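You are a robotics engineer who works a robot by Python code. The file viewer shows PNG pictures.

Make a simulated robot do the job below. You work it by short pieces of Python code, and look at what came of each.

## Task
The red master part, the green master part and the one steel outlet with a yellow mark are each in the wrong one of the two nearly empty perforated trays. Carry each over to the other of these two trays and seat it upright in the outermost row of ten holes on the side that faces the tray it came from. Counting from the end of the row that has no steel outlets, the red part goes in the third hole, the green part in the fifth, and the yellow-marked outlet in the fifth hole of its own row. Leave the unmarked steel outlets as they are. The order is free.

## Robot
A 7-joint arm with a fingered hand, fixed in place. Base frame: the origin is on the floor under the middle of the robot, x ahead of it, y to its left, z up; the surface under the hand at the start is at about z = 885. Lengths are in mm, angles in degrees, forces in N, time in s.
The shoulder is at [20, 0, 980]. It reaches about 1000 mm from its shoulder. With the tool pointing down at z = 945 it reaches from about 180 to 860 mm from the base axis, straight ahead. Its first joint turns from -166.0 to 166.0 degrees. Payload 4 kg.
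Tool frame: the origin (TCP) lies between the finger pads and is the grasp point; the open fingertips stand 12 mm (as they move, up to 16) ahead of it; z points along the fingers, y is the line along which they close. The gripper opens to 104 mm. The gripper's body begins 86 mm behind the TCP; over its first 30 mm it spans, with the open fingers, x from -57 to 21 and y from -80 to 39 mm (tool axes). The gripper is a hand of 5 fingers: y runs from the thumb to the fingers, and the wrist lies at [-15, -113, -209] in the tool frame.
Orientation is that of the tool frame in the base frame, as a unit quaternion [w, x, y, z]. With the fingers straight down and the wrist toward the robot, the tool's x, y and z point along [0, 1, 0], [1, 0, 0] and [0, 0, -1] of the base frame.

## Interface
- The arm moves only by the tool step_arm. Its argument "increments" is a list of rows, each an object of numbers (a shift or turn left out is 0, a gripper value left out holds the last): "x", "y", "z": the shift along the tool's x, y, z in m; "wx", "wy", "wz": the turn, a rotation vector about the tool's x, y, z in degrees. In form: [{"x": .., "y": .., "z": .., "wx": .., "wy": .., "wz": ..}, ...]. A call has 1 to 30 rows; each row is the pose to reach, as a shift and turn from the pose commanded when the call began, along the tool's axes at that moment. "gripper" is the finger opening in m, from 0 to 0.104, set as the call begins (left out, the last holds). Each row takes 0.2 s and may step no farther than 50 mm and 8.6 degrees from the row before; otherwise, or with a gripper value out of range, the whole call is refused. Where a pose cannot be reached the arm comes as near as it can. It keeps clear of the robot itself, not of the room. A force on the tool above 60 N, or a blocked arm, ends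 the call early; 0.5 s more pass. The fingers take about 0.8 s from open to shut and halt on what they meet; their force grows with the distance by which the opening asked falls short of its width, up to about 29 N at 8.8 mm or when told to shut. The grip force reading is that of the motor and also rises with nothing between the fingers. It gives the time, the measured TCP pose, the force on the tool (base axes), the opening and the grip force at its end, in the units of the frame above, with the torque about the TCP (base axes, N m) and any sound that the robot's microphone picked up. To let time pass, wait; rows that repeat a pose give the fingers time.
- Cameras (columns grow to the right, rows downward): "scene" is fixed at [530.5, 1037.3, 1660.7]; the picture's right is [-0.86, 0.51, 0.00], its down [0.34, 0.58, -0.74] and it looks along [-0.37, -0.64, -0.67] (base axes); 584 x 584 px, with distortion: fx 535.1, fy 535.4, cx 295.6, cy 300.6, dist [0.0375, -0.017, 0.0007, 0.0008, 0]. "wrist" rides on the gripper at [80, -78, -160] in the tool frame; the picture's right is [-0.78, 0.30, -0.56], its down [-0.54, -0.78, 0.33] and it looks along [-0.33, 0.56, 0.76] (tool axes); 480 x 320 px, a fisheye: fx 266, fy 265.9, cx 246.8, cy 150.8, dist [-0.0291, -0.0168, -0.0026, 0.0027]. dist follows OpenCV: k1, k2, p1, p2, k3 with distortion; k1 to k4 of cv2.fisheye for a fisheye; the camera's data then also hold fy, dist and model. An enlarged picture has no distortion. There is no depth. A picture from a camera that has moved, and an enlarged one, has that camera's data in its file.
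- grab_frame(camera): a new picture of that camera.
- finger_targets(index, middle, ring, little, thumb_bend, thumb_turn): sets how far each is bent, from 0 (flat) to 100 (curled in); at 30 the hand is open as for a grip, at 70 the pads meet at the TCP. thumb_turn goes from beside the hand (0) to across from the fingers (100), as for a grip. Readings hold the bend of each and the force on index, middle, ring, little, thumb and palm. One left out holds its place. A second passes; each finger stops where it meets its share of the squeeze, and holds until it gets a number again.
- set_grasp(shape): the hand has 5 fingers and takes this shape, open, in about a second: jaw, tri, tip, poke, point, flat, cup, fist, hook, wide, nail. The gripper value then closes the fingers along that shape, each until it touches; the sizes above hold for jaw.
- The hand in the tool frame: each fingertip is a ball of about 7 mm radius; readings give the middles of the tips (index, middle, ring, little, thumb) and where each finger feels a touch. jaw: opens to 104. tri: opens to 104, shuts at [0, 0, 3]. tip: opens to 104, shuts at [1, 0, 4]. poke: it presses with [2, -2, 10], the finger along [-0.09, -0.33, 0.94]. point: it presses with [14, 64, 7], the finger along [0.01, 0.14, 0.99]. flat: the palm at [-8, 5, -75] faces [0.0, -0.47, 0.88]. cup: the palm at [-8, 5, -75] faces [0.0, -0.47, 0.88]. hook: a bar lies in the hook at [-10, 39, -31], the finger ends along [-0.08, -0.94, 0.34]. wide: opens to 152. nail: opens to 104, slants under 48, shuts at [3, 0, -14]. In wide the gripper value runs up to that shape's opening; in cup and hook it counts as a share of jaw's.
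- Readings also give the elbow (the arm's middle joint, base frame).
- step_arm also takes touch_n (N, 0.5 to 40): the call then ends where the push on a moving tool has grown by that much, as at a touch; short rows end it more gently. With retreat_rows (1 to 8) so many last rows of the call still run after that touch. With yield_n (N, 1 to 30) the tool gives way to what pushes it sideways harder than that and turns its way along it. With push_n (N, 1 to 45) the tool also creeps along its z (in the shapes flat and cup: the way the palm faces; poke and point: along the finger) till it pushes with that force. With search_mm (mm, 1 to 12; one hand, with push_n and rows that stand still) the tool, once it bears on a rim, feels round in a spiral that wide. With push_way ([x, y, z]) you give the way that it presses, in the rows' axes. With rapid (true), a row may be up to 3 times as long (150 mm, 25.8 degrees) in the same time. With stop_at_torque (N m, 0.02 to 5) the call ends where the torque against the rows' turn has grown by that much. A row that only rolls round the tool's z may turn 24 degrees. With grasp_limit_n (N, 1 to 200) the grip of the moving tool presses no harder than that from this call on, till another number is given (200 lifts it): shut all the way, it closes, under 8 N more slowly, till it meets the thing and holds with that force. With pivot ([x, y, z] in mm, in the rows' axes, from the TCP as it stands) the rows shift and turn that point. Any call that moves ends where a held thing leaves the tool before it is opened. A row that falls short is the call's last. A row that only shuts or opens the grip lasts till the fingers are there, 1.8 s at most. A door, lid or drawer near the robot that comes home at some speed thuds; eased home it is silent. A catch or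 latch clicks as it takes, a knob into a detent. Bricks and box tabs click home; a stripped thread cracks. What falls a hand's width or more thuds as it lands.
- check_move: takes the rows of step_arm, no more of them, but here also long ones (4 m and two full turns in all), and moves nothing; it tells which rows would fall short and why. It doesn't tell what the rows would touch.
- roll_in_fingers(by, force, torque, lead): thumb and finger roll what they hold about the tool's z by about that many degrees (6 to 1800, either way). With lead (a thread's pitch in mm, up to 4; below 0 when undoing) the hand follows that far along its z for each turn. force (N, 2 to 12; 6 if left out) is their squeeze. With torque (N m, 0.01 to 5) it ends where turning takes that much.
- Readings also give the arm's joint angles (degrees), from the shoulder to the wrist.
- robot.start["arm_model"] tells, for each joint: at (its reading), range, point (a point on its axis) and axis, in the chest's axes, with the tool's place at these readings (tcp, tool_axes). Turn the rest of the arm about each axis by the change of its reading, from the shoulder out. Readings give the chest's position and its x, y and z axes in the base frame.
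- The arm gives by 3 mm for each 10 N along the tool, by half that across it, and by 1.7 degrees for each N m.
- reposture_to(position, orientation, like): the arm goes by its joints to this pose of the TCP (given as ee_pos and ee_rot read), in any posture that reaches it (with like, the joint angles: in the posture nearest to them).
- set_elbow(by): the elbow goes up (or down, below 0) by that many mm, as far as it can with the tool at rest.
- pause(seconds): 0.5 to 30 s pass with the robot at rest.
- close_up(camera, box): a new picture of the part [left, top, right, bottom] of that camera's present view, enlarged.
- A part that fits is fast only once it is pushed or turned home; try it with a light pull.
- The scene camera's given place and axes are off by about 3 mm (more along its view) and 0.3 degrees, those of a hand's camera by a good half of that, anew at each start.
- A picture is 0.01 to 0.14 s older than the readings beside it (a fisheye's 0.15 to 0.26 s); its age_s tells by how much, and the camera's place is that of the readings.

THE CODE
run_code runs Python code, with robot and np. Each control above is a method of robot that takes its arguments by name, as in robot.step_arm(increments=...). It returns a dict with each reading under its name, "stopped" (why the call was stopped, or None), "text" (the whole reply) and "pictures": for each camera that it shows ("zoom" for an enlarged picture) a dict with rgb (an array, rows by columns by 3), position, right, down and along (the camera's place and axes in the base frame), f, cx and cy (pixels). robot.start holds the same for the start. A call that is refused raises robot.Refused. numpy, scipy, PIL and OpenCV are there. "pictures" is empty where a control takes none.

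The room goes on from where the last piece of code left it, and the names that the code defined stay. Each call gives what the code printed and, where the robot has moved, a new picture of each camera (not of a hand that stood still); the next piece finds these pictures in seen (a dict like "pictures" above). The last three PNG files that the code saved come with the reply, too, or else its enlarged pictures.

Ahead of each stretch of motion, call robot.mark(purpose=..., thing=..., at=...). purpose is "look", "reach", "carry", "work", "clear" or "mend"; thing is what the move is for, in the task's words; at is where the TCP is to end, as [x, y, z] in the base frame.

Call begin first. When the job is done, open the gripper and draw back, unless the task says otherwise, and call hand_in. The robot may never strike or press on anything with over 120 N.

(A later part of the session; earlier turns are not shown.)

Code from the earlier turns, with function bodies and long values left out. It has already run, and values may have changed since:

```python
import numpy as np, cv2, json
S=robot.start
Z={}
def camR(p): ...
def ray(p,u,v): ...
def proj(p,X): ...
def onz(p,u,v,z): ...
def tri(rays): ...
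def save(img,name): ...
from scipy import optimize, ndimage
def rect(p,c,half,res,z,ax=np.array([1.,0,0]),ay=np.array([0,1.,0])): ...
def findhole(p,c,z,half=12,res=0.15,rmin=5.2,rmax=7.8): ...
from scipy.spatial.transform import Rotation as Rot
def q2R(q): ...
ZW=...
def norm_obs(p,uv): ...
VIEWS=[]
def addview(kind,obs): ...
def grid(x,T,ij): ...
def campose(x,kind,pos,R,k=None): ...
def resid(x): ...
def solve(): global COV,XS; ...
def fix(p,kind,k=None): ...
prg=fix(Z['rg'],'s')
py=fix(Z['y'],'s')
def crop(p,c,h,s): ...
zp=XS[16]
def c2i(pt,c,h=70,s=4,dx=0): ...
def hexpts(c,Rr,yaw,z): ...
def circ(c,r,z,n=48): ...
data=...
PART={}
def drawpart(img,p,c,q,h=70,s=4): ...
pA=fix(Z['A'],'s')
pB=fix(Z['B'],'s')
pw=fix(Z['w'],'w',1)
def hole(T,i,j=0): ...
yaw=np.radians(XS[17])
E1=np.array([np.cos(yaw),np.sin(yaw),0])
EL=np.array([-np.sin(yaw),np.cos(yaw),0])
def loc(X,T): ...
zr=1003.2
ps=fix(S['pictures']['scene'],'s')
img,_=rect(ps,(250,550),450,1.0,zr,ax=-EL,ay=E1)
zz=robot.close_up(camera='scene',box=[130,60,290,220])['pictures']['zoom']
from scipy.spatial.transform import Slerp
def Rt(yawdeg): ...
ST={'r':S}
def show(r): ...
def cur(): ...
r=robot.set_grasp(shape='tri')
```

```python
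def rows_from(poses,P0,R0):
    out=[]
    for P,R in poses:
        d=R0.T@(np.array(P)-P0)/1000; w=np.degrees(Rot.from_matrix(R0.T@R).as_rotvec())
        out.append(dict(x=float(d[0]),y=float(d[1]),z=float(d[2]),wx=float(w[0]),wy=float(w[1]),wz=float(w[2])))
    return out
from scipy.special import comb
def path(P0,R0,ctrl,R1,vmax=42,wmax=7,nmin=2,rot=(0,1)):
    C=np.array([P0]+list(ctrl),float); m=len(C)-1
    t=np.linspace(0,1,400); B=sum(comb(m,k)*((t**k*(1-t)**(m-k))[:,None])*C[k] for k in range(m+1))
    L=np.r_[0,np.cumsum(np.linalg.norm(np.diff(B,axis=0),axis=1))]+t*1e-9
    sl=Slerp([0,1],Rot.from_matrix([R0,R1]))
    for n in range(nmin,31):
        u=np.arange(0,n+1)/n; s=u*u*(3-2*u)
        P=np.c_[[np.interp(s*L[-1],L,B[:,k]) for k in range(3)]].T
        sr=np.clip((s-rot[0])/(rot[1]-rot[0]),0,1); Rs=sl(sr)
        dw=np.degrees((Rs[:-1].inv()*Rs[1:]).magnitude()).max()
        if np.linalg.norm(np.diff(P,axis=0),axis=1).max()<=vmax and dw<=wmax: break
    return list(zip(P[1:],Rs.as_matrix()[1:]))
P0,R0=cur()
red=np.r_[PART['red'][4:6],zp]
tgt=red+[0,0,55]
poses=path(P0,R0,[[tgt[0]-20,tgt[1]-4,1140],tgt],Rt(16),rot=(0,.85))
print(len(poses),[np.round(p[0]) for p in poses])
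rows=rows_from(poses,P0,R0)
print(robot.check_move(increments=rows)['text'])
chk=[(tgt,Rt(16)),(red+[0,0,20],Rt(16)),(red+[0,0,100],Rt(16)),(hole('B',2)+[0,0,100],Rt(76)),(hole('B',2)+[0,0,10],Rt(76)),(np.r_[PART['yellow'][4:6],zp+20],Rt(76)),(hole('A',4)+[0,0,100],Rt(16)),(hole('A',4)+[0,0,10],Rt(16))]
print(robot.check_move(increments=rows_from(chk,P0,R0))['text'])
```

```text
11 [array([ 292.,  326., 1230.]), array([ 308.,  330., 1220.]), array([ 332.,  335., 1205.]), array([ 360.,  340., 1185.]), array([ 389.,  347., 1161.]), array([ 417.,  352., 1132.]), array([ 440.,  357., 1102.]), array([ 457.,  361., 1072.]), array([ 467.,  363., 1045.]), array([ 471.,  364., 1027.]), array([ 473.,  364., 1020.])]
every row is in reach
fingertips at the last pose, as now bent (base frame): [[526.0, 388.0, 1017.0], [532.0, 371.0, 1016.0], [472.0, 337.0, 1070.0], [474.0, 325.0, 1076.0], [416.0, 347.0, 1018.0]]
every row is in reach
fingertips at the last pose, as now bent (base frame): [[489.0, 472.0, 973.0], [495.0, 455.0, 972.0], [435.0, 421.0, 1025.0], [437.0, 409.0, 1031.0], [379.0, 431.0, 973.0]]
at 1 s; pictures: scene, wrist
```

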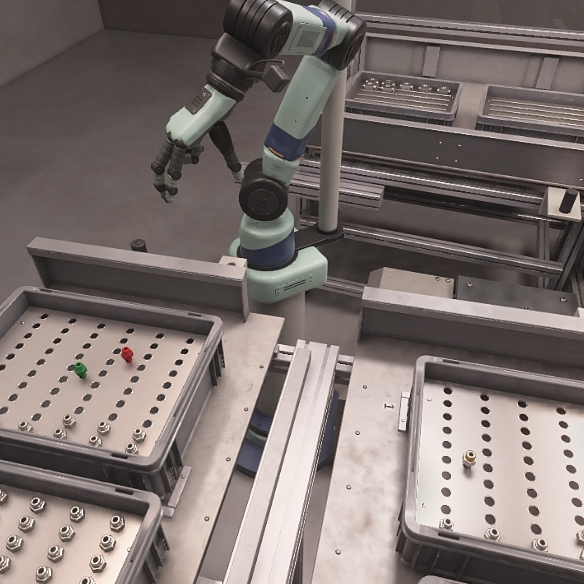

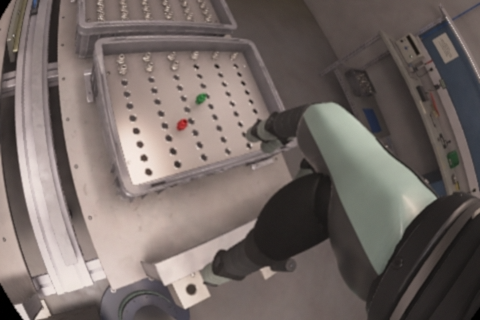

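```python
robot.mark(purpose='reach',thing='red master part',at=[float(v) for v in tgt])
r=robot.step_arm(increments=rows,gripper=0.034); show(r)
CMD=[tgt.copy(),Rt(16)]
def wz(box): return robot.close_up(camera='wrist',box=box)['pictures']['zoom']
pwf=robot.grab_frame(camera='wrist')['pictures']['wrist']
print(proj(pwf,[red,red+[0,0,30],cur()[0]]))
```

```text
stopped None
time_s 3.5
ee_pos [473.3, 363.9, 1020.4]
ee_rot [-0.001, 0.604, 0.797, -0.001]
contact_force [0.2, 0.0, 0.9]
ft_torque [0.03, 0.0, 0.01]
finger_gap 33.3
gripper_force 0.0
bend [57.0, 57.0, 95.0, 96.0, 57.0, 100.0]
finger forces [0.0, 0.0, 0.0, 0.0, 0.0, 0.1]
fingertips [[8.9, 23.9, 4.0], [-7.9, 23.9, 4.4], [-24.8, -7.4, -55.7], [-37.2, -7.8, -61.4], [0.7, -24.7, 2.6]]
joint angles [92.3, -27.7, 117.8, 90.7, 18.8, 40.2, 9.9]
elbow [27.6, 177.4, 1317.5]
* joints allow a turn about the tool's z of [110.0, -140.0]
[[205.97 210.18]
 [221.94 204.92]
 [239.09 198.8 ]]
at 4 s; pictures: scene, wrist
```

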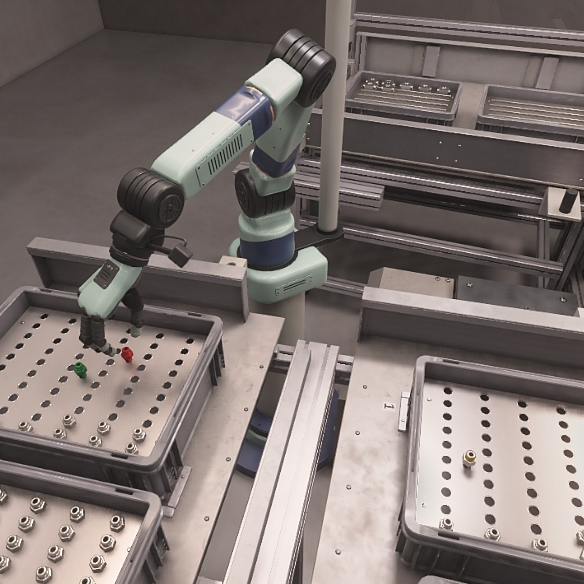

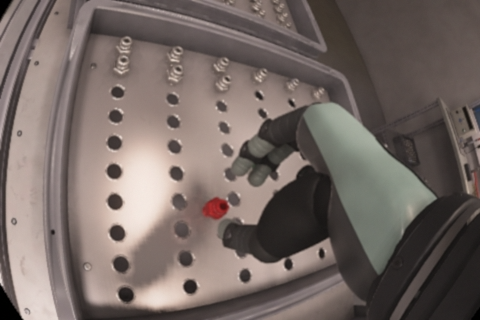

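```python
def wristview(boxes,T):
    obs=[]
    for b in boxes:
        p=wz(b); pf=fix(p,'w')
        for i in range(10):
            for j in range(6):
                c=hole(T,i,j); uv=proj(pf,c)[0]
                if not(10<uv[0]<470 and 10<uv[1]<470): continue
                r=findhole(pf,c,XS[16],rmin=6.0,rmax=7.3)
                if r is not None and r[2]<0.3 and np.linalg.norm(r[0]-c)<4: obs.append((T,i,j,p,proj(pf,r[0])[0],r[0]-c,r[1],r[2]))
    print(len(obs),'mean offset',np.mean([o[5] for o in obs],0),'sd',np.std([o[5] for o in obs],axis=0),'r',np.mean([o[6] for o in obs]))
    return obs
ob=wristview([[90,70,210,190],[90,180,210,300],[190,70,310,190],[180,195,300,315]],'A')
addview('w',ob); solve()
zw=wz([180,150,280,250])
zs=robot.close_up(camera='scene',box=[65,290,162,387])['pictures']['zoom']
def overlay(p,items,s=2):
    img=cv2.resize(p['rgb'],None,fx=s,fy=s,interpolation=cv2.INTER_CUBIC)
    for pts,col in items:
        uv=(proj(p,pts)+0.5)*s-0.5
        cv2.polylines(img,[np.round(uv*16).astype(np.int32)],True,col,1,cv2.LINE_AA,4)
    return img
def ball(p,c,r=7):
    d=c-p['position']; d/=np.linalg.norm(d); a=np.cross(d,[0,0,1.]); a/=np.linalg.norm(a); b=np.cross(d,a)
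    t=np.linspace(0,2*np.pi,40,endpoint=False)[:,None]; return c+r*(a*np.cos(t)+b*np.sin(t))
def tips():
    P,R=cur(); return [P+R@np.array(ST['r']['fingertips'][k]) for k in (0,1,4)]
def partlines(base,R=np.eye(3),yaw=46):
    L=[hexpts((0,0),9.84,yaw,12.6),hexpts((0,0),9.84,yaw,19.7),circ((0,0),5.7,0),circ((0,0),6,29.5),circ((0,0),3.2,29.5)]
    return [(base+l@R.T,(0,255,255)) for l in L]
zp=XS[16]
prg=fix(Z['rg'],'s')
red=onz(prg,*c2i((245,140),(432,240)),zp+29.5)-[0,0,29.5]; print(red)
a=fix(zw,'w',2); b=fix(zs,'s')
save(overlay(a,partlines(red)+[(ball(a,t),(255,255,0)) for t in tips()]),'t.png')
save(overlay(b,partlines(red)+[(ball(b,t),(255,255,0)) for t in tips()]),'t2.png')
```

```text
26 mean offset [-1.39 -1.95  0.  ] sd [0.82 0.58 0.  ] r 6.570419120955989
cost 11.24244047517776 660
scene [-4.32  0.67 -2.21  0.05  0.13  0.15] wrist [-0.04  0.53 -0.95 -0.01  0.03  0.08] [1.06 1.12 1.58 0.09 0.08 0.1 ]
grid [366.73 370.26  44.01 686.57 961.7   46.98  47.    25.66  57.61] 
 sd [1.32 1.25 1.3  1.32 1.69 0.11 0.12 0.06 0.14]
[[ 0.    0.    0.    0.    0.    0.  ]
 [-0.37 -0.33 -0.28  0.07 -0.07 -0.02]
 [ 0.21  0.39  0.28 -0.07  0.04 -0.01]]
[474.11 361.11 961.7 ]
at 4 s; pictures: t.png, t2.png
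```

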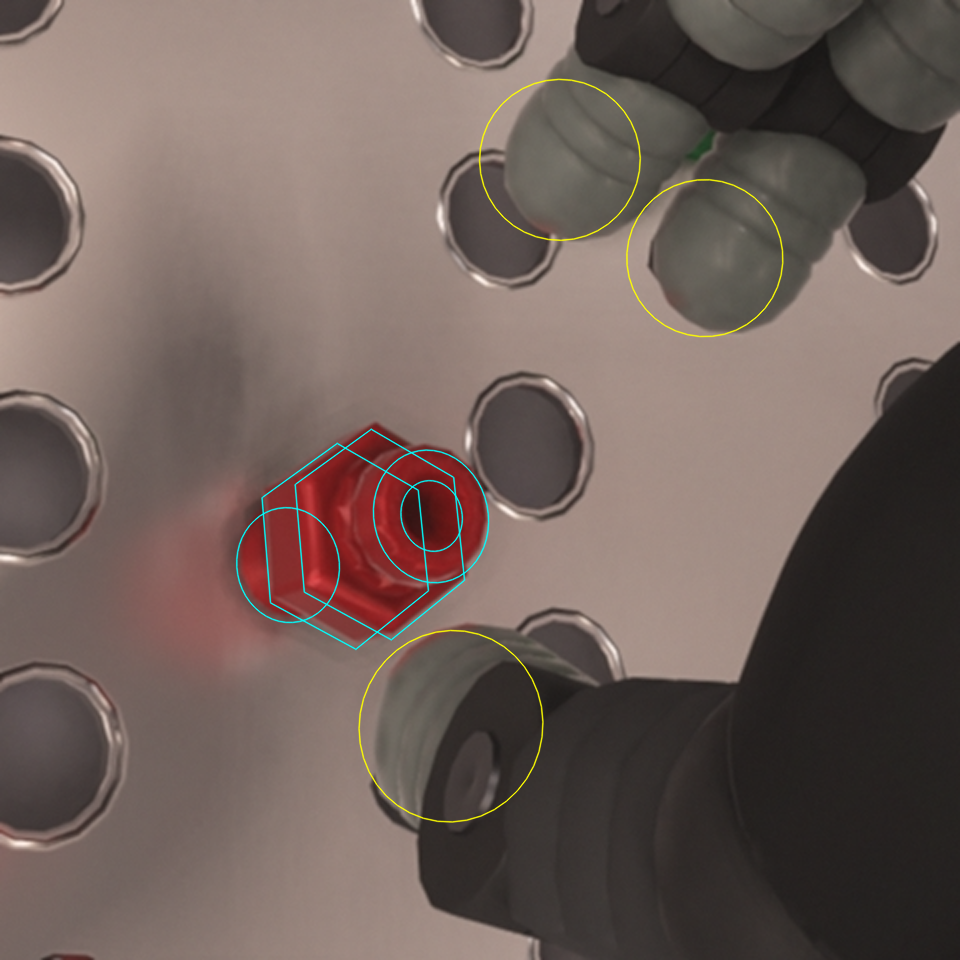

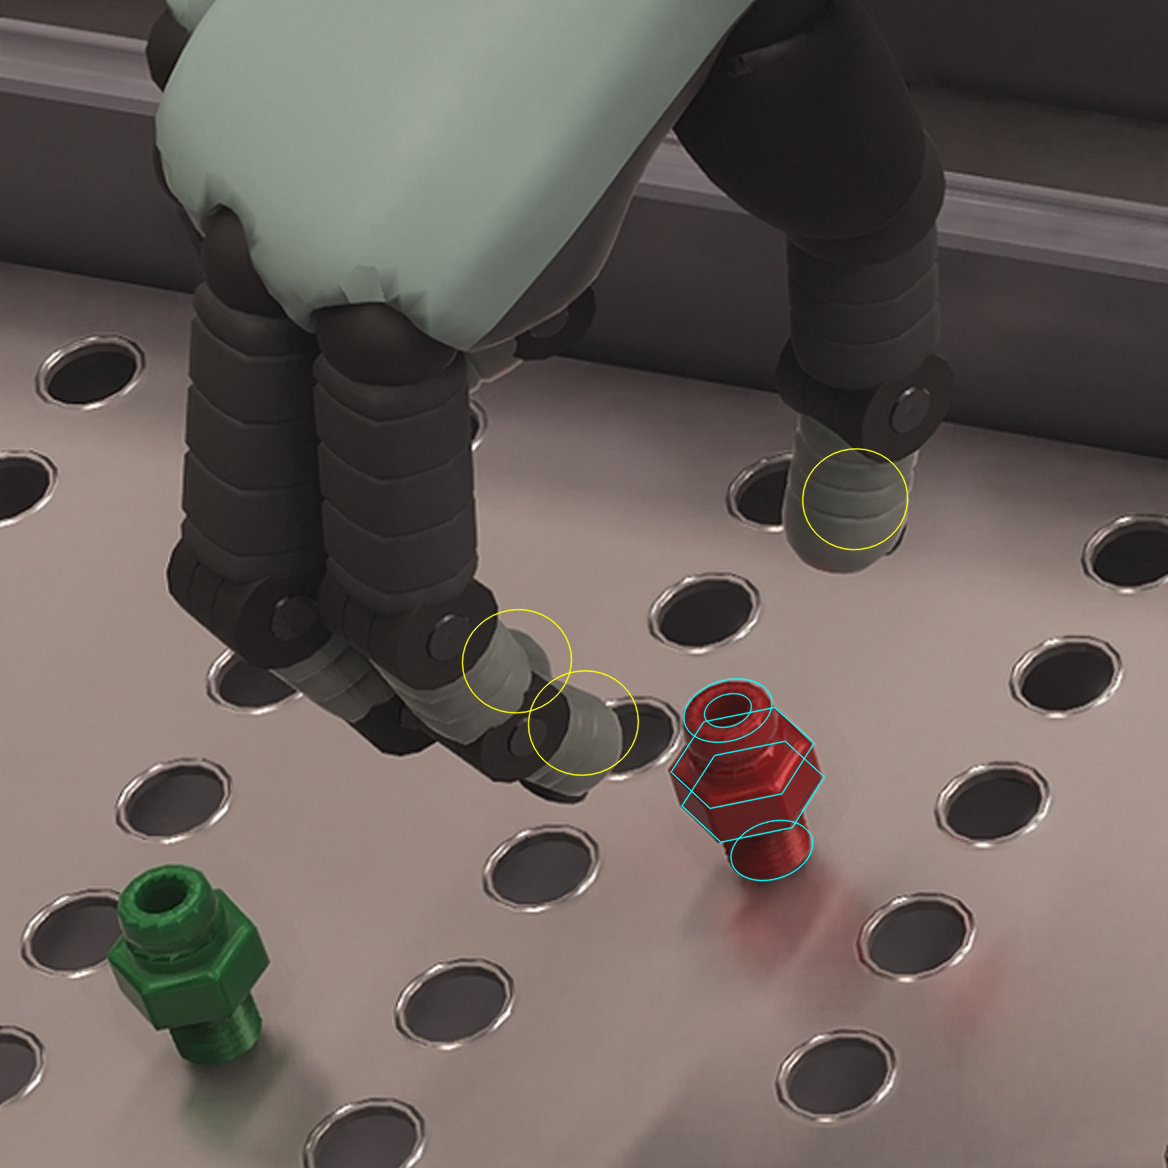

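```python
TIPOBS=[]
def addtips(k,p,kind,pts,s=2):
    P,R=cur(); tp=tips(); 
    for t,uv in zip(tp,pts):
        if uv is None: continue
        TIPOBS.append((k,kind,np.array(p['position'],float),camR(p),t,norm_obs(p,((uv[0]+.5)/s-.5,(uv[1]+.5)/s-.5))))
addtips(2,zw,'w',[(582,162),(727,256),(471,721)])
addtips(2,zs,'s',[(568,745),(498,681),(838,519)])
resid0=resid
def resid(x):
    r=[resid0(x)]
    for k,kind,pos,R,t,d in TIPOBS:
        pos2,R2=campose(x,kind,pos,R,k)
        e=x[21+6*k:27+6*k]; wp=VIEWS[k]['pos']
        t2=wp+e[:3]+Rot.from_rotvec(np.radians(e[3:])).as_matrix().T@(t-wp)
        c=R2@(t2-pos2); dist=np.linalg.norm(c); r.append((c/dist-d)*dist/0.5)
    return np.concatenate(r)
solve(); zp=XS[16]
prg=fix(Z['rg'],'s'); a=fix(zw,'w',2); b=fix(zs,'s')
red=onz(prg,*c2i((245,140),(432,240)),zp+29.5)-[0,0,29.5]; print(red)
print(tri([ray(prg,*c2i((245,140),(432,240))),ray(a,430/2,512/2),ray(fix(ZW[2],'w',1),396,92)]))
save(overlay(a,partlines(red)+[(ball(a,t),(255,255,0)) for t in tips()]),'t.png')
save(overlay(b,partlines(red)+[(ball(b,t),(255,255,0)) for t in tips()]),'t2.png')
```

```text
cost 24.802646142769657 678
scene [-3.07 -1.03 -1.84  0.04  0.06  0.1 ] wrist [-1.18 -0.76 -4.76  0.03  0.    0.04] [0.36 0.41 0.6  0.08 0.08 0.09]
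grid [364.58 372.88  43.75 688.24 965.85  46.89  46.91  25.55  57.36] 
 sd [0.41 0.52 0.96 1.02 0.66 0.1  0.11 0.05 0.12]
[[ 0.    0.   -0.    0.    0.   -0.  ]
 [-0.26 -0.41 -0.51  0.07 -0.09 -0.  ]
 [ 0.16  0.48  0.46 -0.06  0.08  0.01]]
[471.49 363.73 965.85]
(array([471.46, 363.96, 995.51]), [0.06, 0.08, 0.02])
at 4 s; pictures: t.png, t2.png
```

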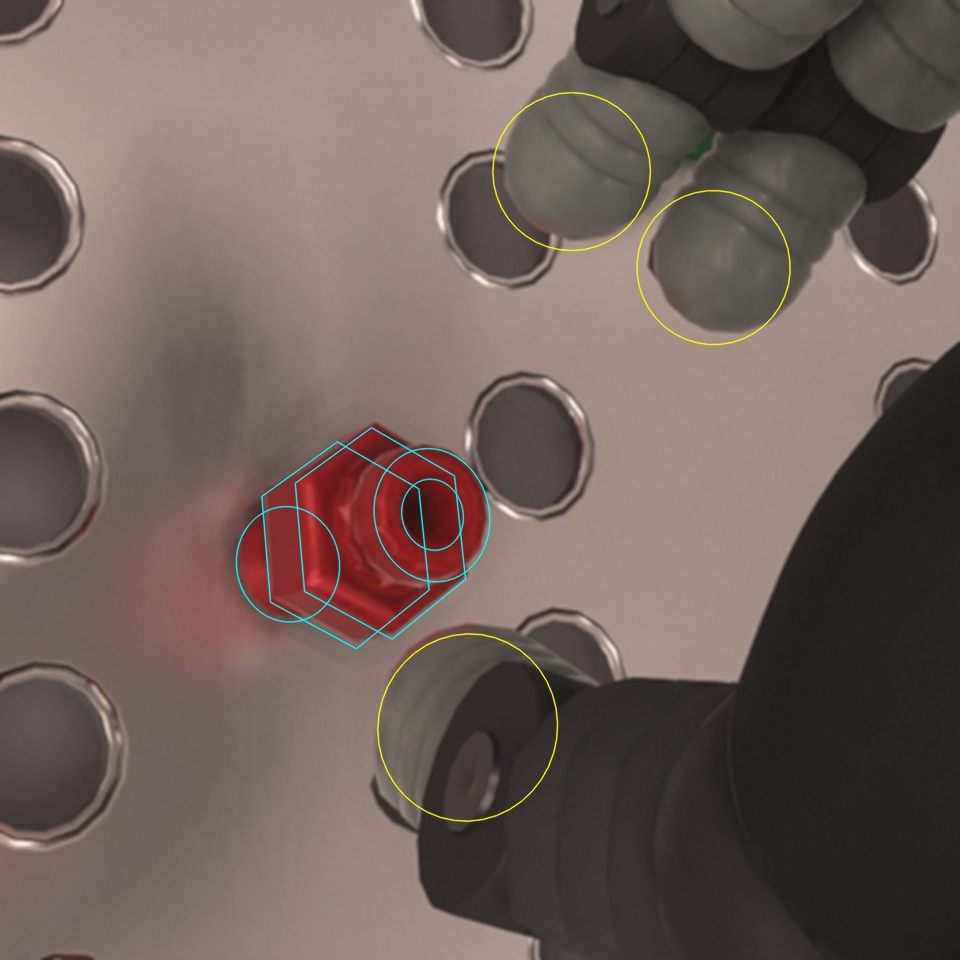

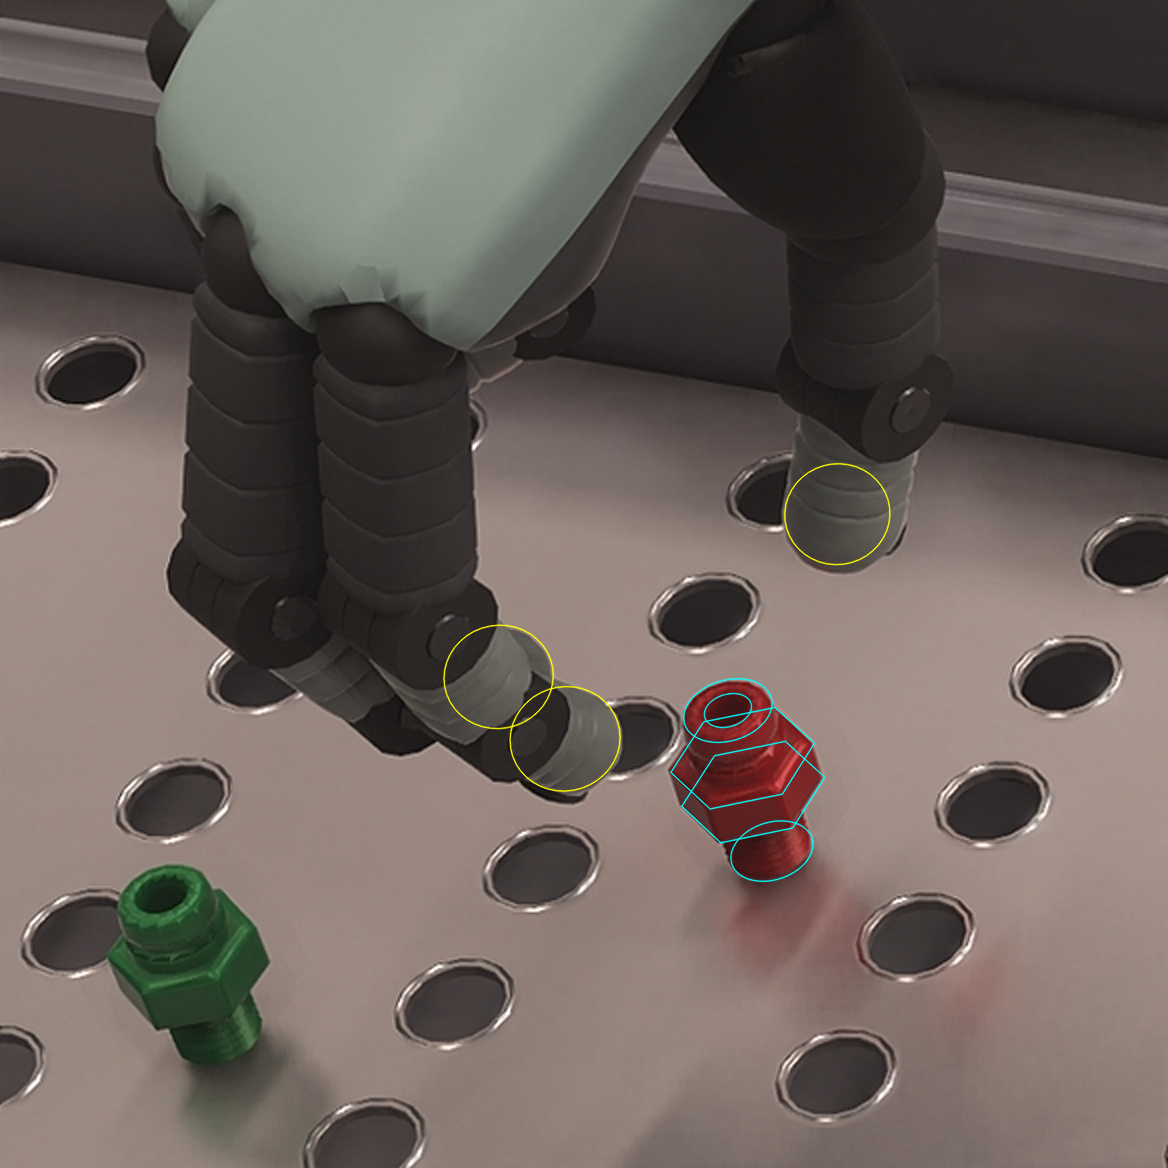

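```python
def truepose(k):
    P,R=cur(); e=XS[21+6*k:27+6*k]; wp=VIEWS[k]['pos']; Q=Rot.from_rotvec(np.radians(e[3:])).as_matrix().T
    return wp+e[:3]+Q@(P-wp),Q@R
P0,R0=truepose(2); print(P0)
red=np.array([471.45,363.85,zp])
tgt=red+[0,0,20]-Rt(16)@np.array([0.5,0.4,0])
poses=path(P0,R0,[[tgt[0],tgt[1],P0[2]-12],tgt],Rt(16),vmax=13)
print(len(poses),tgt)
robot.mark(purpose='reach',thing='red master part',at=[float(v) for v in tgt])
r=robot.step_arm(increments=rows_from(poses,P0,R0)); show(r)
ob=wristview([[70,60,190,180],[70,170,190,290],[170,50,290,170],[150,195,270,315]],'A')
addview('w',ob); solve(); zp=XS[16]
zw=wz([190,150,290,250]); zs=robot.close_up(camera='scene',box=[75,305,172,402])['pictures']['zoom']
prg=fix(Z['rg'],'s'); a=fix(zw,'w',3); b=fix(zs,'s')
red=onz(prg,*c2i((245,140),(432,240)),zp+29.5)-[0,0,29.5]; print(red)
P,R=truepose(3); print('red in tool',R.T@(red-P))
save(overlay(a,partlines(red)+[(ball(a,t),(255,255,0)) for t in tips()]),'t.png')
save(overlay(b,partlines(red)+[(ball(b,t),(255,255,0)) for t in tips()]),'t2.png')
```

```text
[ 473.67  364.55 1020.93]
4 [471.2  363.26 985.85]
stopped None
time_s 4.8
ee_pos [470.6, 361.5, 984.5]
ee_rot [0.0, 0.604, 0.797, -0.001]
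contact_force [-0.8, -0.4, 0.0]
ft_torque [0.02, -0.02, -0.01]
finger_gap 33.3
gripper_force 0.1
bend [57.0, 57.0, 95.0, 96.0, 57.0, 100.0]
finger forces [0.0, 0.1, 0.0, 0.0, 0.1, 0.0]
fingertips [[8.9, 23.9, 4.0], [-7.9, 23.9, 4.4], [-24.8, -7.4, -55.7], [-37.2, -7.8, -61.4], [0.7, -24.7, 2.6]]
joint angles [93.5, -28.6, 120.7, 94.6, 19.4, 35.1, 10.0]
elbow [31.9, 185.3, 1314.2]
* joints allow a turn about the tool's z of [110.0, -140.0]
15 mean offset [0.2 0.1 0. ] sd [0.69 0.48 0.  ] r 6.706032084622854
cost 30.356038204695466 729
scene [-3.32 -1.47  0.35  0.04  0.08  0.11] wrist [-1.21 -0.74 -4.15  0.04  0.    0.03] [0.34 0.4  0.56 0.08 0.07 0.09]
grid [364.52 372.86  44.48 687.21 966.7   46.92  46.93  25.48  57.2 ] 
 sd [0.37 0.46 0.92 0.95 0.58 0.1  0.1  0.05 0.1 ]
[[-0.   -0.    0.    0.   -0.   -0.  ]
 [-0.23 -0.39 -0.44  0.07 -0.08 -0.03]
 [-0.25  0.49  1.06 -0.05  0.09 -0.01]
 [ 0.39  0.   -0.66 -0.01 -0.03  0.05]]
[471.14 363.85 966.7 ]
red in tool [ 2.25  0.95 17.07]
at 5 s; pictures: scene, wrist, t.png, t2.png
```

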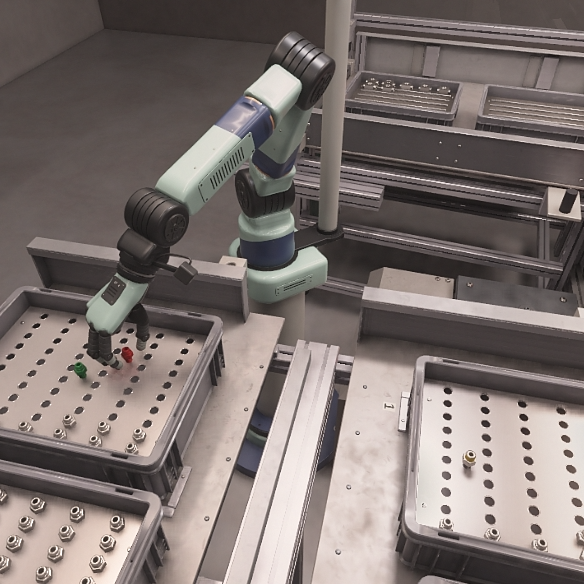

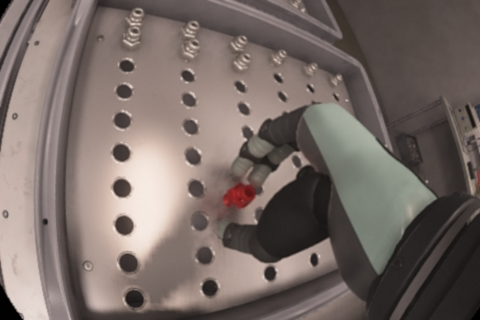

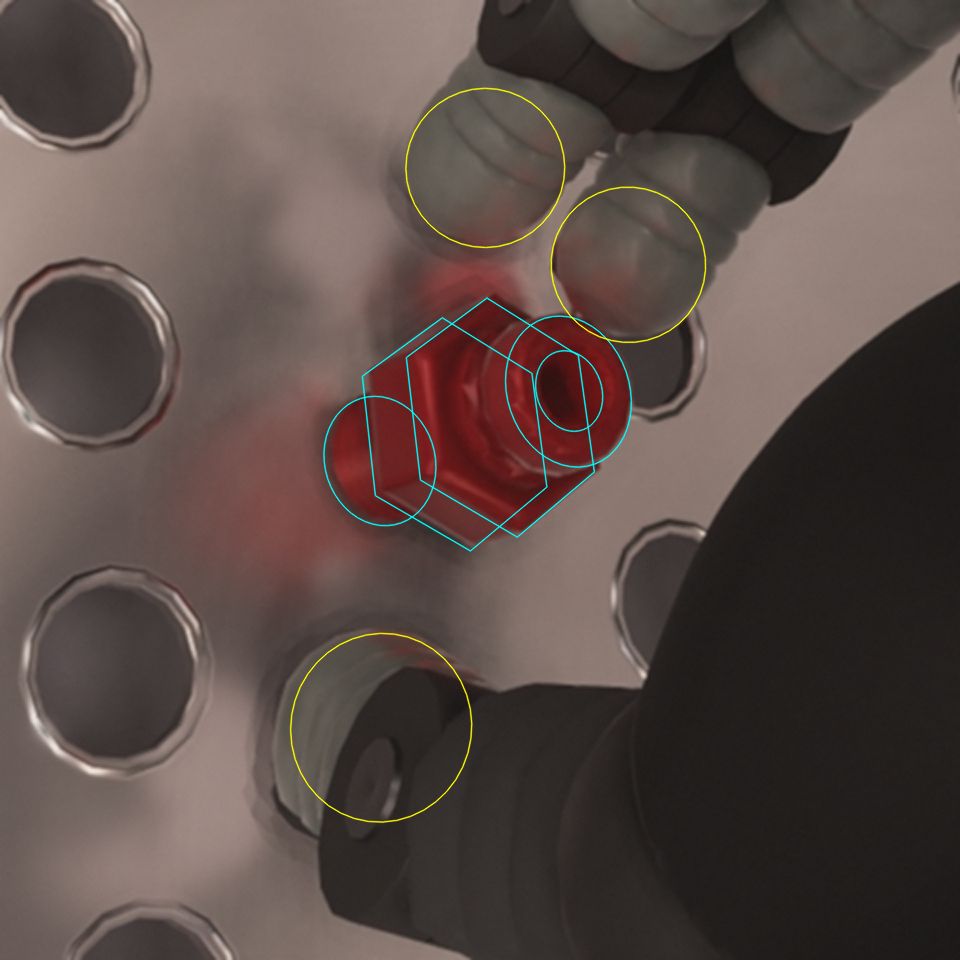

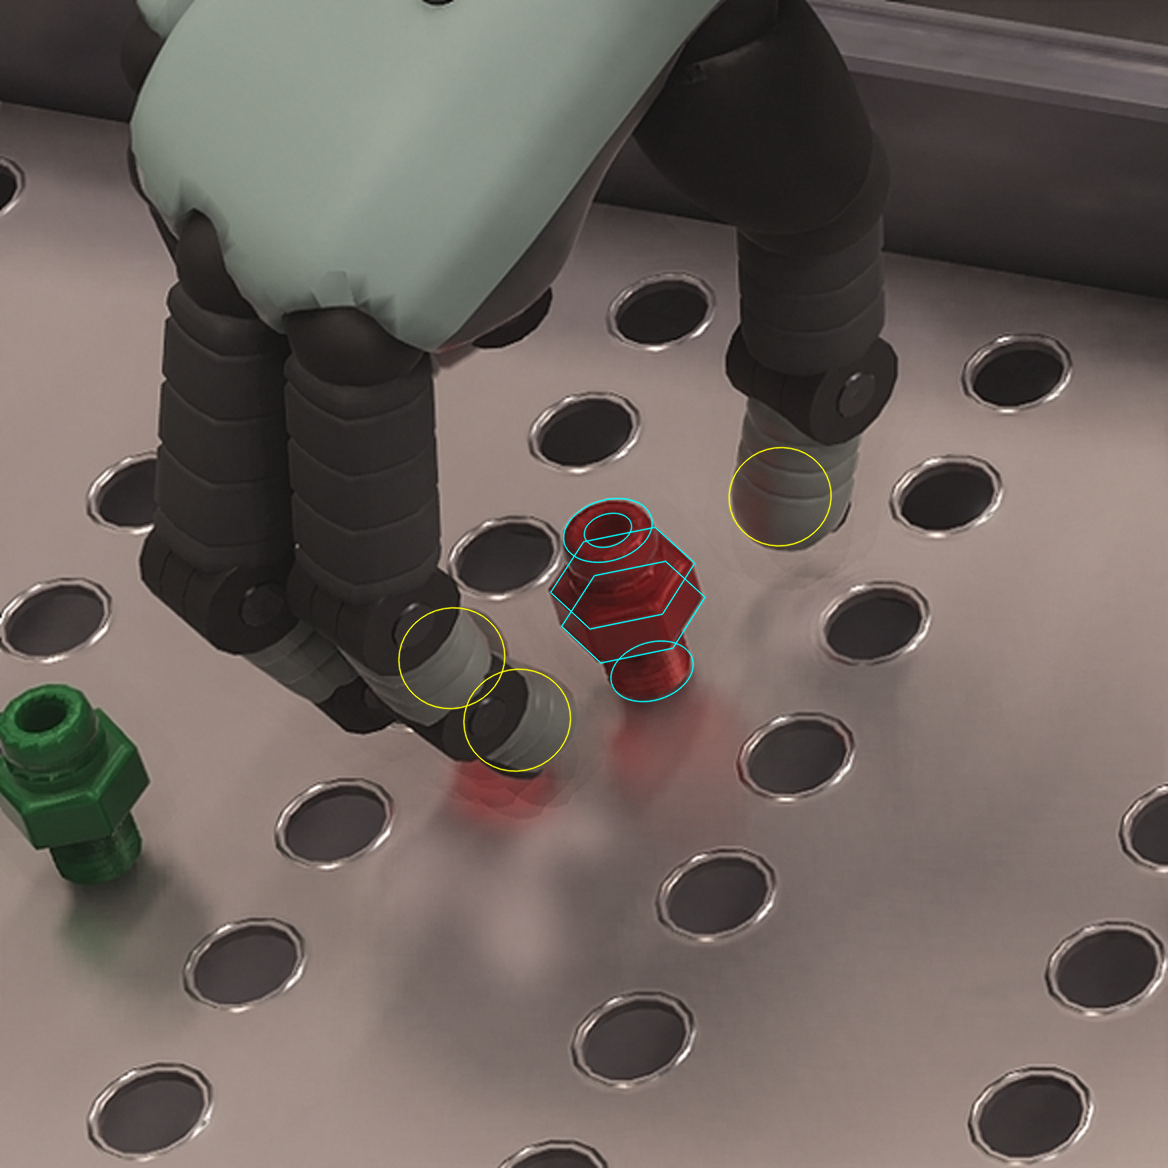

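```python
addtips(3,zs,'s',[(519,720),None,(783,497)])
addtips(3,zw,'w',[(582-96+2,162),(727-96+1,256),(471-96-1,721)])
SIG=np.array([.7,.7,.7,.12,.12,.12])
def resid0(x):
    r=[x[0:3]/np.array([2,2,4.]),x[3:6]/0.25,x[6:9]/np.array([1.2,1.2,2.5]),x[9:12]/0.15]
    for k,v in enumerate(VIEWS):
        pos,R=campose(x,v['kind'],v['pos'],v['R'],k)
        c=(grid(x,v['T'],v['ij'])-pos)@R.T; dist=np.linalg.norm(c,axis=1)[:,None]
        r.append(((c/dist-v['d'])*dist/0.2).ravel())
        e=x[21+6*k:27+6*k]; r.append(e/SIG)
    return np.concatenate(r)
solve(); zp=XS[16]
for k,v in enumerate(VIEWS):
    pos,R=campose(XS,v['kind'],v['pos'],v['R'],k); d=v['d']@R; X=pos+d*((zp-pos[2])/d[:,2])[:,None]; e=X-grid(XS,v['T'],v['ij'])
    print(k,e.std(0))
    if k==3: print(np.c_[v['ij'],e[:,:2]])
prg=fix(Z['rg'],'s'); a=fix(zw,'w',3); b=fix(zs,'s')
red=onz(prg,*c2i((245,140),(432,240)),zp+29.5)-[0,0,29.5]; print(red)
P,R=truepose(3); print(truepose(2)[0],P,'red in tool',R.T@(red-P))
def tipsk(k):
    P,R=truepose(k); return [P+R@np.array(ST['r']['fingertips'][i]) for i in (0,1,4)]
save(np.hstack([overlay(a,partlines(red)+[(ball(a,t),(255,255,0)) for t in tipsk(3)])[:900,200:800],overlay(b,partlines(red)+[(ball(b,t),(255,255,0)) for t in tipsk(3)])[100:1000,300:950]]),'t.png')
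print(robot.grab_frame(camera='wrist')['text'])
```

```text
cost 32.87075770250478 744
scene [-3.09 -1.09  0.74  0.02  0.1   0.15] wrist [-1.04 -0.28 -3.74 -0.    0.06  0.04] [0.31 0.36 0.54 0.08 0.08 0.09]
grid [364.55 372.73  44.26 686.85 966.33  46.97  46.97  25.48  57.19] 
 sd [0.49 0.53 1.05 1.11 0.62 0.1  0.1  0.06 0.13]
[[-0.   -0.   -0.    0.   -0.   -0.  ]
 [-0.44 -0.7  -0.78  0.06 -0.03 -0.05]
 [-0.26  0.73  1.42 -0.05  0.06 -0.02]
 [ 0.43  0.25 -0.72 -0.02 -0.04  0.06]]
0 [0.03 0.05 0.  ]
1 [0.05 0.04 0.  ]
2 [0.05 0.06 0.  ]
3 [0.06 0.04 0.  ]
[[ 4.    0.    0.04  0.01]
 [ 5.    0.    0.02  0.02]
 [ 6.    0.   -0.02  0.04]
 [ 7.    0.   -0.11  0.06]
 [ 1.    0.   -0.08 -0.12]
 [ 2.    0.   -0.02 -0.01]
 [ 3.    0.    0.01  0.04]
 [ 5.    1.    0.01 -0.01]
 [ 6.    1.    0.02  0.02]
 [ 6.    2.    0.13 -0.04]
 [ 7.    1.   -0.01  0.03]
 [ 7.    2.    0.03 -0.02]
 [ 7.    3.    0.04 -0.04]
 [ 0.    1.   -0.05 -0.03]
 [ 1.    1.   -0.1  -0.03]]
[471.2  363.86 966.33]
[470.57 362.43 985.98] [470.87 361.7  983.7 ] red in tool [ 2.    0.93 17.36]
taken
at 5 s; pictures: t.png
```

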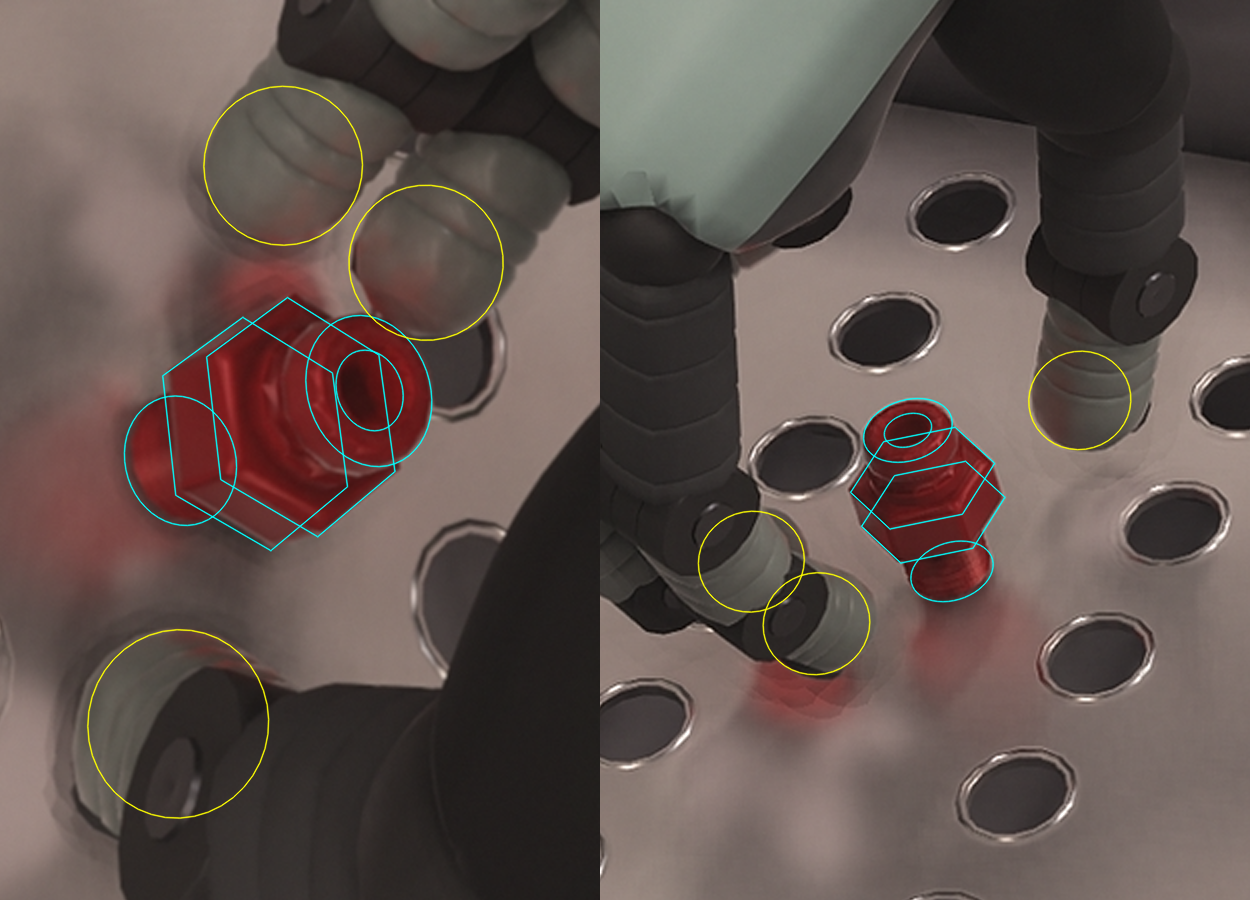

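```python
import time
robot.mark(purpose='reach',thing='red master part',at=[471.0,363.3,986.3])
r=robot.step_arm(increments=[dict(x=.0015,y=.0005,z=-.0026)],gripper=0.025); show(r)
time.sleep(0.5)
ob=wristview([[70,60,190,180],[70,170,190,290],[170,50,290,170],[150,195,270,315]],'A')
addview('w',ob); solve(); zp=XS[16]
zw=wz([190,150,290,250]); zs=robot.close_up(camera='scene',box=[75,305,172,402])['pictures']['zoom']
prg=fix(Z['rg'],'s'); a=fix(zw,'w',4); b=fix(zs,'s')
red=onz(prg,*c2i((245,140),(432,240)),zp+29.5)-[0,0,29.5]; print(red)
P,R=truepose(4); print(P,'red in tool',R.T@(red-P))
save(np.hstack([overlay(a,partlines(red)+[(ball(a,t),(255,255,0)) for t in tipsk(4)])[:900,200:800],overlay(b,partlines(red)+[(ball(b,t),(255,255,0)) for t in tipsk(4)])[100:1000,300:950]]),'t.png')
```

```text
stopped None
time_s 5.5
ee_pos [469.9, 364.0, 988.7]
ee_rot [0.0, 0.603, 0.798, -0.001]
contact_force [-0.6, -0.8, 0.4]
ft_torque [0.0, 0.02, 0.03]
finger_gap 24.9
gripper_force 0.1
bend [62.0, 62.0, 95.0, 96.0, 61.0, 100.0]
finger forces [0.1, 0.1, 0.1, 0.0, 0.0, 0.0]
fingertips [[9.0, 17.1, 3.7], [-7.9, 18.4, 2.6], [-24.8, -7.4, -55.7], [-35.2, -7.7, -63.0], [1.5, -16.0, 1.5]]
joint angles [93.3, -28.6, 120.4, 94.2, 19.2, 35.5, 10.2]
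elbow [27.6, 183.7, 1315.4]
* joints allow a turn about the tool's z of [110.0, -140.0]
16 mean offset [ 2.23 -1.39  0.  ] sd [0.66 0.66 0.  ] r 6.716006611829955
cost 38.40348079109653 798
scene [-3.71 -1.56  1.19  0.02  0.1   0.15] wrist [-1.05 -0.32 -3.57  0.01  0.06  0.03] [0.3  0.35 0.53 0.08 0.07 0.09]
grid [364.87 372.42  44.89 686.3  966.96  46.96  46.97  25.46  57.14] 
 sd [0.44 0.48 1.02 1.08 0.56 0.1  0.1  0.06 0.13]
[[-0.    0.   -0.   -0.    0.    0.  ]
 [-0.15 -0.91 -0.51  0.07 -0.01 -0.05]
 [-0.1   0.45  1.93 -0.03  0.08 -0.03]
 [ 0.59 -0.04 -0.19 -0.   -0.01  0.06]
 [-0.65  0.85 -1.35 -0.05 -0.08  0.01]]
[471.43 363.58 966.96]
[469.   364.97 987.16] red in tool [-2.    2.01 20.2 ]
at 5 s; pictures: scene, wrist, t.png
```

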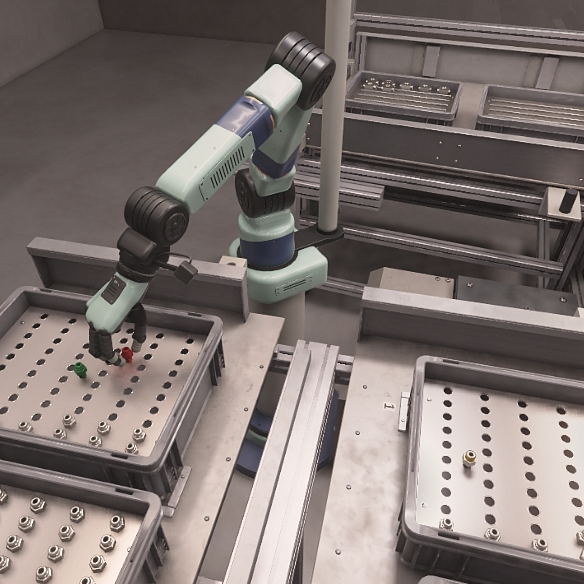

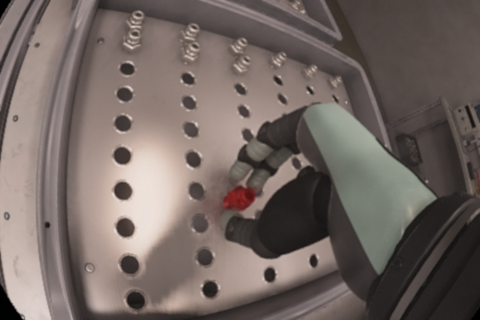

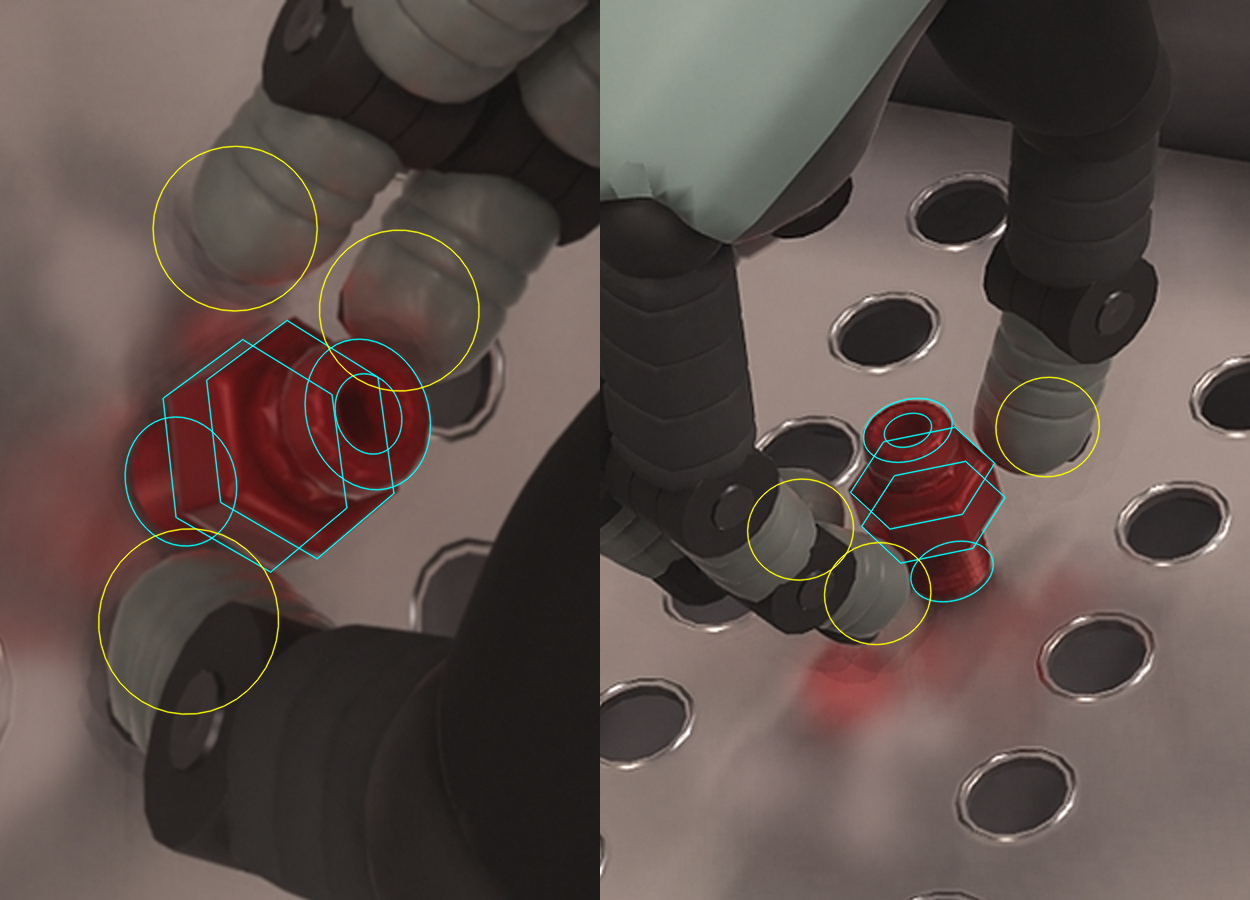

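```python
g=robot.grab_frame(camera='wrist'); print({k:v for k,v in g.items() if k!='pictures'})
pw_=g['pictures']['wrist']; print(pw_['position'],pw_['age_s'],zw['position'],VIEWS[4]['pos'])
P,R=cur(); print('cam in tool by reading',R.T@(pw_['position']-P), camR(pw_)@R)
P_,R_=np.array(S['ee_pos']),q2R(S['ee_rot']); print(R_.T@(S['pictures']['wrist']['position']-P_), camR(S['pictures']['wrist'])@R_)
print(r['pictures']['wrist']['position'], r['text'])
print(robot.check_move(increments=[dict(x=0.0)])['text'])
```

```text
{'stopped': None, 'text': 'taken', 'taken': ''}
[ 375.3  417.3 1149. ] 0.183 [ 375.3  417.3 1149. ] [ 375.3  417.3 1149. ]
cam in tool by reading [  76.91  -76.7  -160.27] [[-0.78  0.3  -0.56]
 [-0.54 -0.78  0.33]
 [-0.33  0.56  0.76]]
[  78.36  -78.19 -160.12] [[-0.78  0.29 -0.55]
 [-0.53 -0.78  0.34]
 [-0.33  0.56  0.76]]
Traceback (most recent call last):
  File "code19", line 6, in <module>
    print(r['pictures']['wrist']['position'], r['text'])
          ~~~~~~~~~~~~~^^^^^^^^^
KeyError: 'wrist'
at 5 s; pictures: none, as the robot has not moved
```

```python
EE={1:(S['ee_pos'],S['ee_rot']),2:([473.3,363.9,1020.4],[-0.001,0.604,0.797,-0.001]),3:([470.6,361.5,984.5],[0,0.604,0.797,-0.001]),4:([469.9,364.0,988.7],[0,0.603,0.798,-0.001])}
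for k,(P,q) in EE.items():
    R=q2R(q); v=VIEWS[k]; print(k,R.T@(v['pos']-P),v['pos'],np.round(v['R']@R,4).tolist())
    pos,Rc=campose(XS,'w',v['pos'],v['R'],k); print('   fitted cam',pos,pos-v['pos'])
print(r['text']); print(r['pictures'].keys())
print(robot.check_move(increments=[dict(x=0.0)])['text'])
for nm,p in seen.items(): print(nm,p['position'],p['age_s'])
```

```text
1 [  78.36  -78.19 -160.12] [ 208.1  403.7 1392.8] [[-0.7791, 0.2933, -0.5541], [-0.5315, -0.7777, 0.3356], [-0.3325, 0.5559, 0.7618]]
   fitted cam [ 205.9   404.97 1394.53] [-2.2   1.27  1.73]
2 [  78.56  -78.01 -160.15] [ 377.4  418.5 1180.8] [[-0.7735, 0.2977, -0.5595], [-0.5382, -0.7748, 0.3319], [-0.3347, 0.5578, 0.7595]]
   fitted cam [ 374.74  420.5  1184.97] [-2.66  2.    4.17]
3 [  79.27  -78.69 -161.37] [ 373.6  416.8 1145.9] [[-0.7749, 0.2988, -0.557], [-0.5382, -0.774, 0.3336], [-0.3314, 0.5583, 0.7606]]
   fitted cam [ 371.62  418.3  1147.95] [-1.98  1.5   2.05]
4 [  76.91  -76.7  -160.27] [ 375.3  417.3 1149. ] [[-0.7761, 0.296, -0.5569], [-0.5358, -0.7752, 0.3347], [-0.3326, 0.5582, 0.7602]]
   fitted cam [ 372.09  419.68 1149.89] [-3.21  2.38  0.89]
time_s: 5.5
ee_pos: [469.9, 364.0, 988.7]
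ee_rot: [0.0, 0.603, 0.798, -0.001]
contact_force: [-0.6, -0.8, 0.4]
ft_torque: [0.0, 0.02, 0.03]
finger_gap: 24.9
gripper_force: 0.1
shape: tri
bend: [62.0, 62.0, 95.0, 96.0, 61.0, 100.0]
finger forces: [0.1, 0.1, 0.1, 0.0, 0.0, 0.0]
fingertips: [[9.0, 17.1, 3.7], [-7.9, 18.4, 2.6], [-24.8, -7.4, -55.7], [-35.2, -7.7, -63.0], [1.5, -16.0, 1.5]]
joint angles: [93.3, -28.6, 120.4, 94.2, 19.2, 35.5, 10.2]
elbow: [27.6, 183.7, 1315.4]
joints allow a turn about the tool's z of: [110.0, -140.0]
chest position: [-0.7, 0.7, 979.2]
chest axes: [[1.0, 0.0, 0.0], [0.0, 1.0, 0.0], [0.0, 0.0, 1.0]]
dict_keys([])
every row is in reach
fingertips at the last pose, as now bent (base frame): [[486.0, 376.0, 984.0], [490.0, 361.0, 985.0], [471.0, 338.0, 1043.0], [473.0, 327.0, 1050.0], [455.0, 360.0, 986.0]]
scene [ 530.5 1037.3 1660.7] 0.109
wrist [ 375.3  417.3 1149. ] 0.183
at 5 s; pictures: scene, wrist
```

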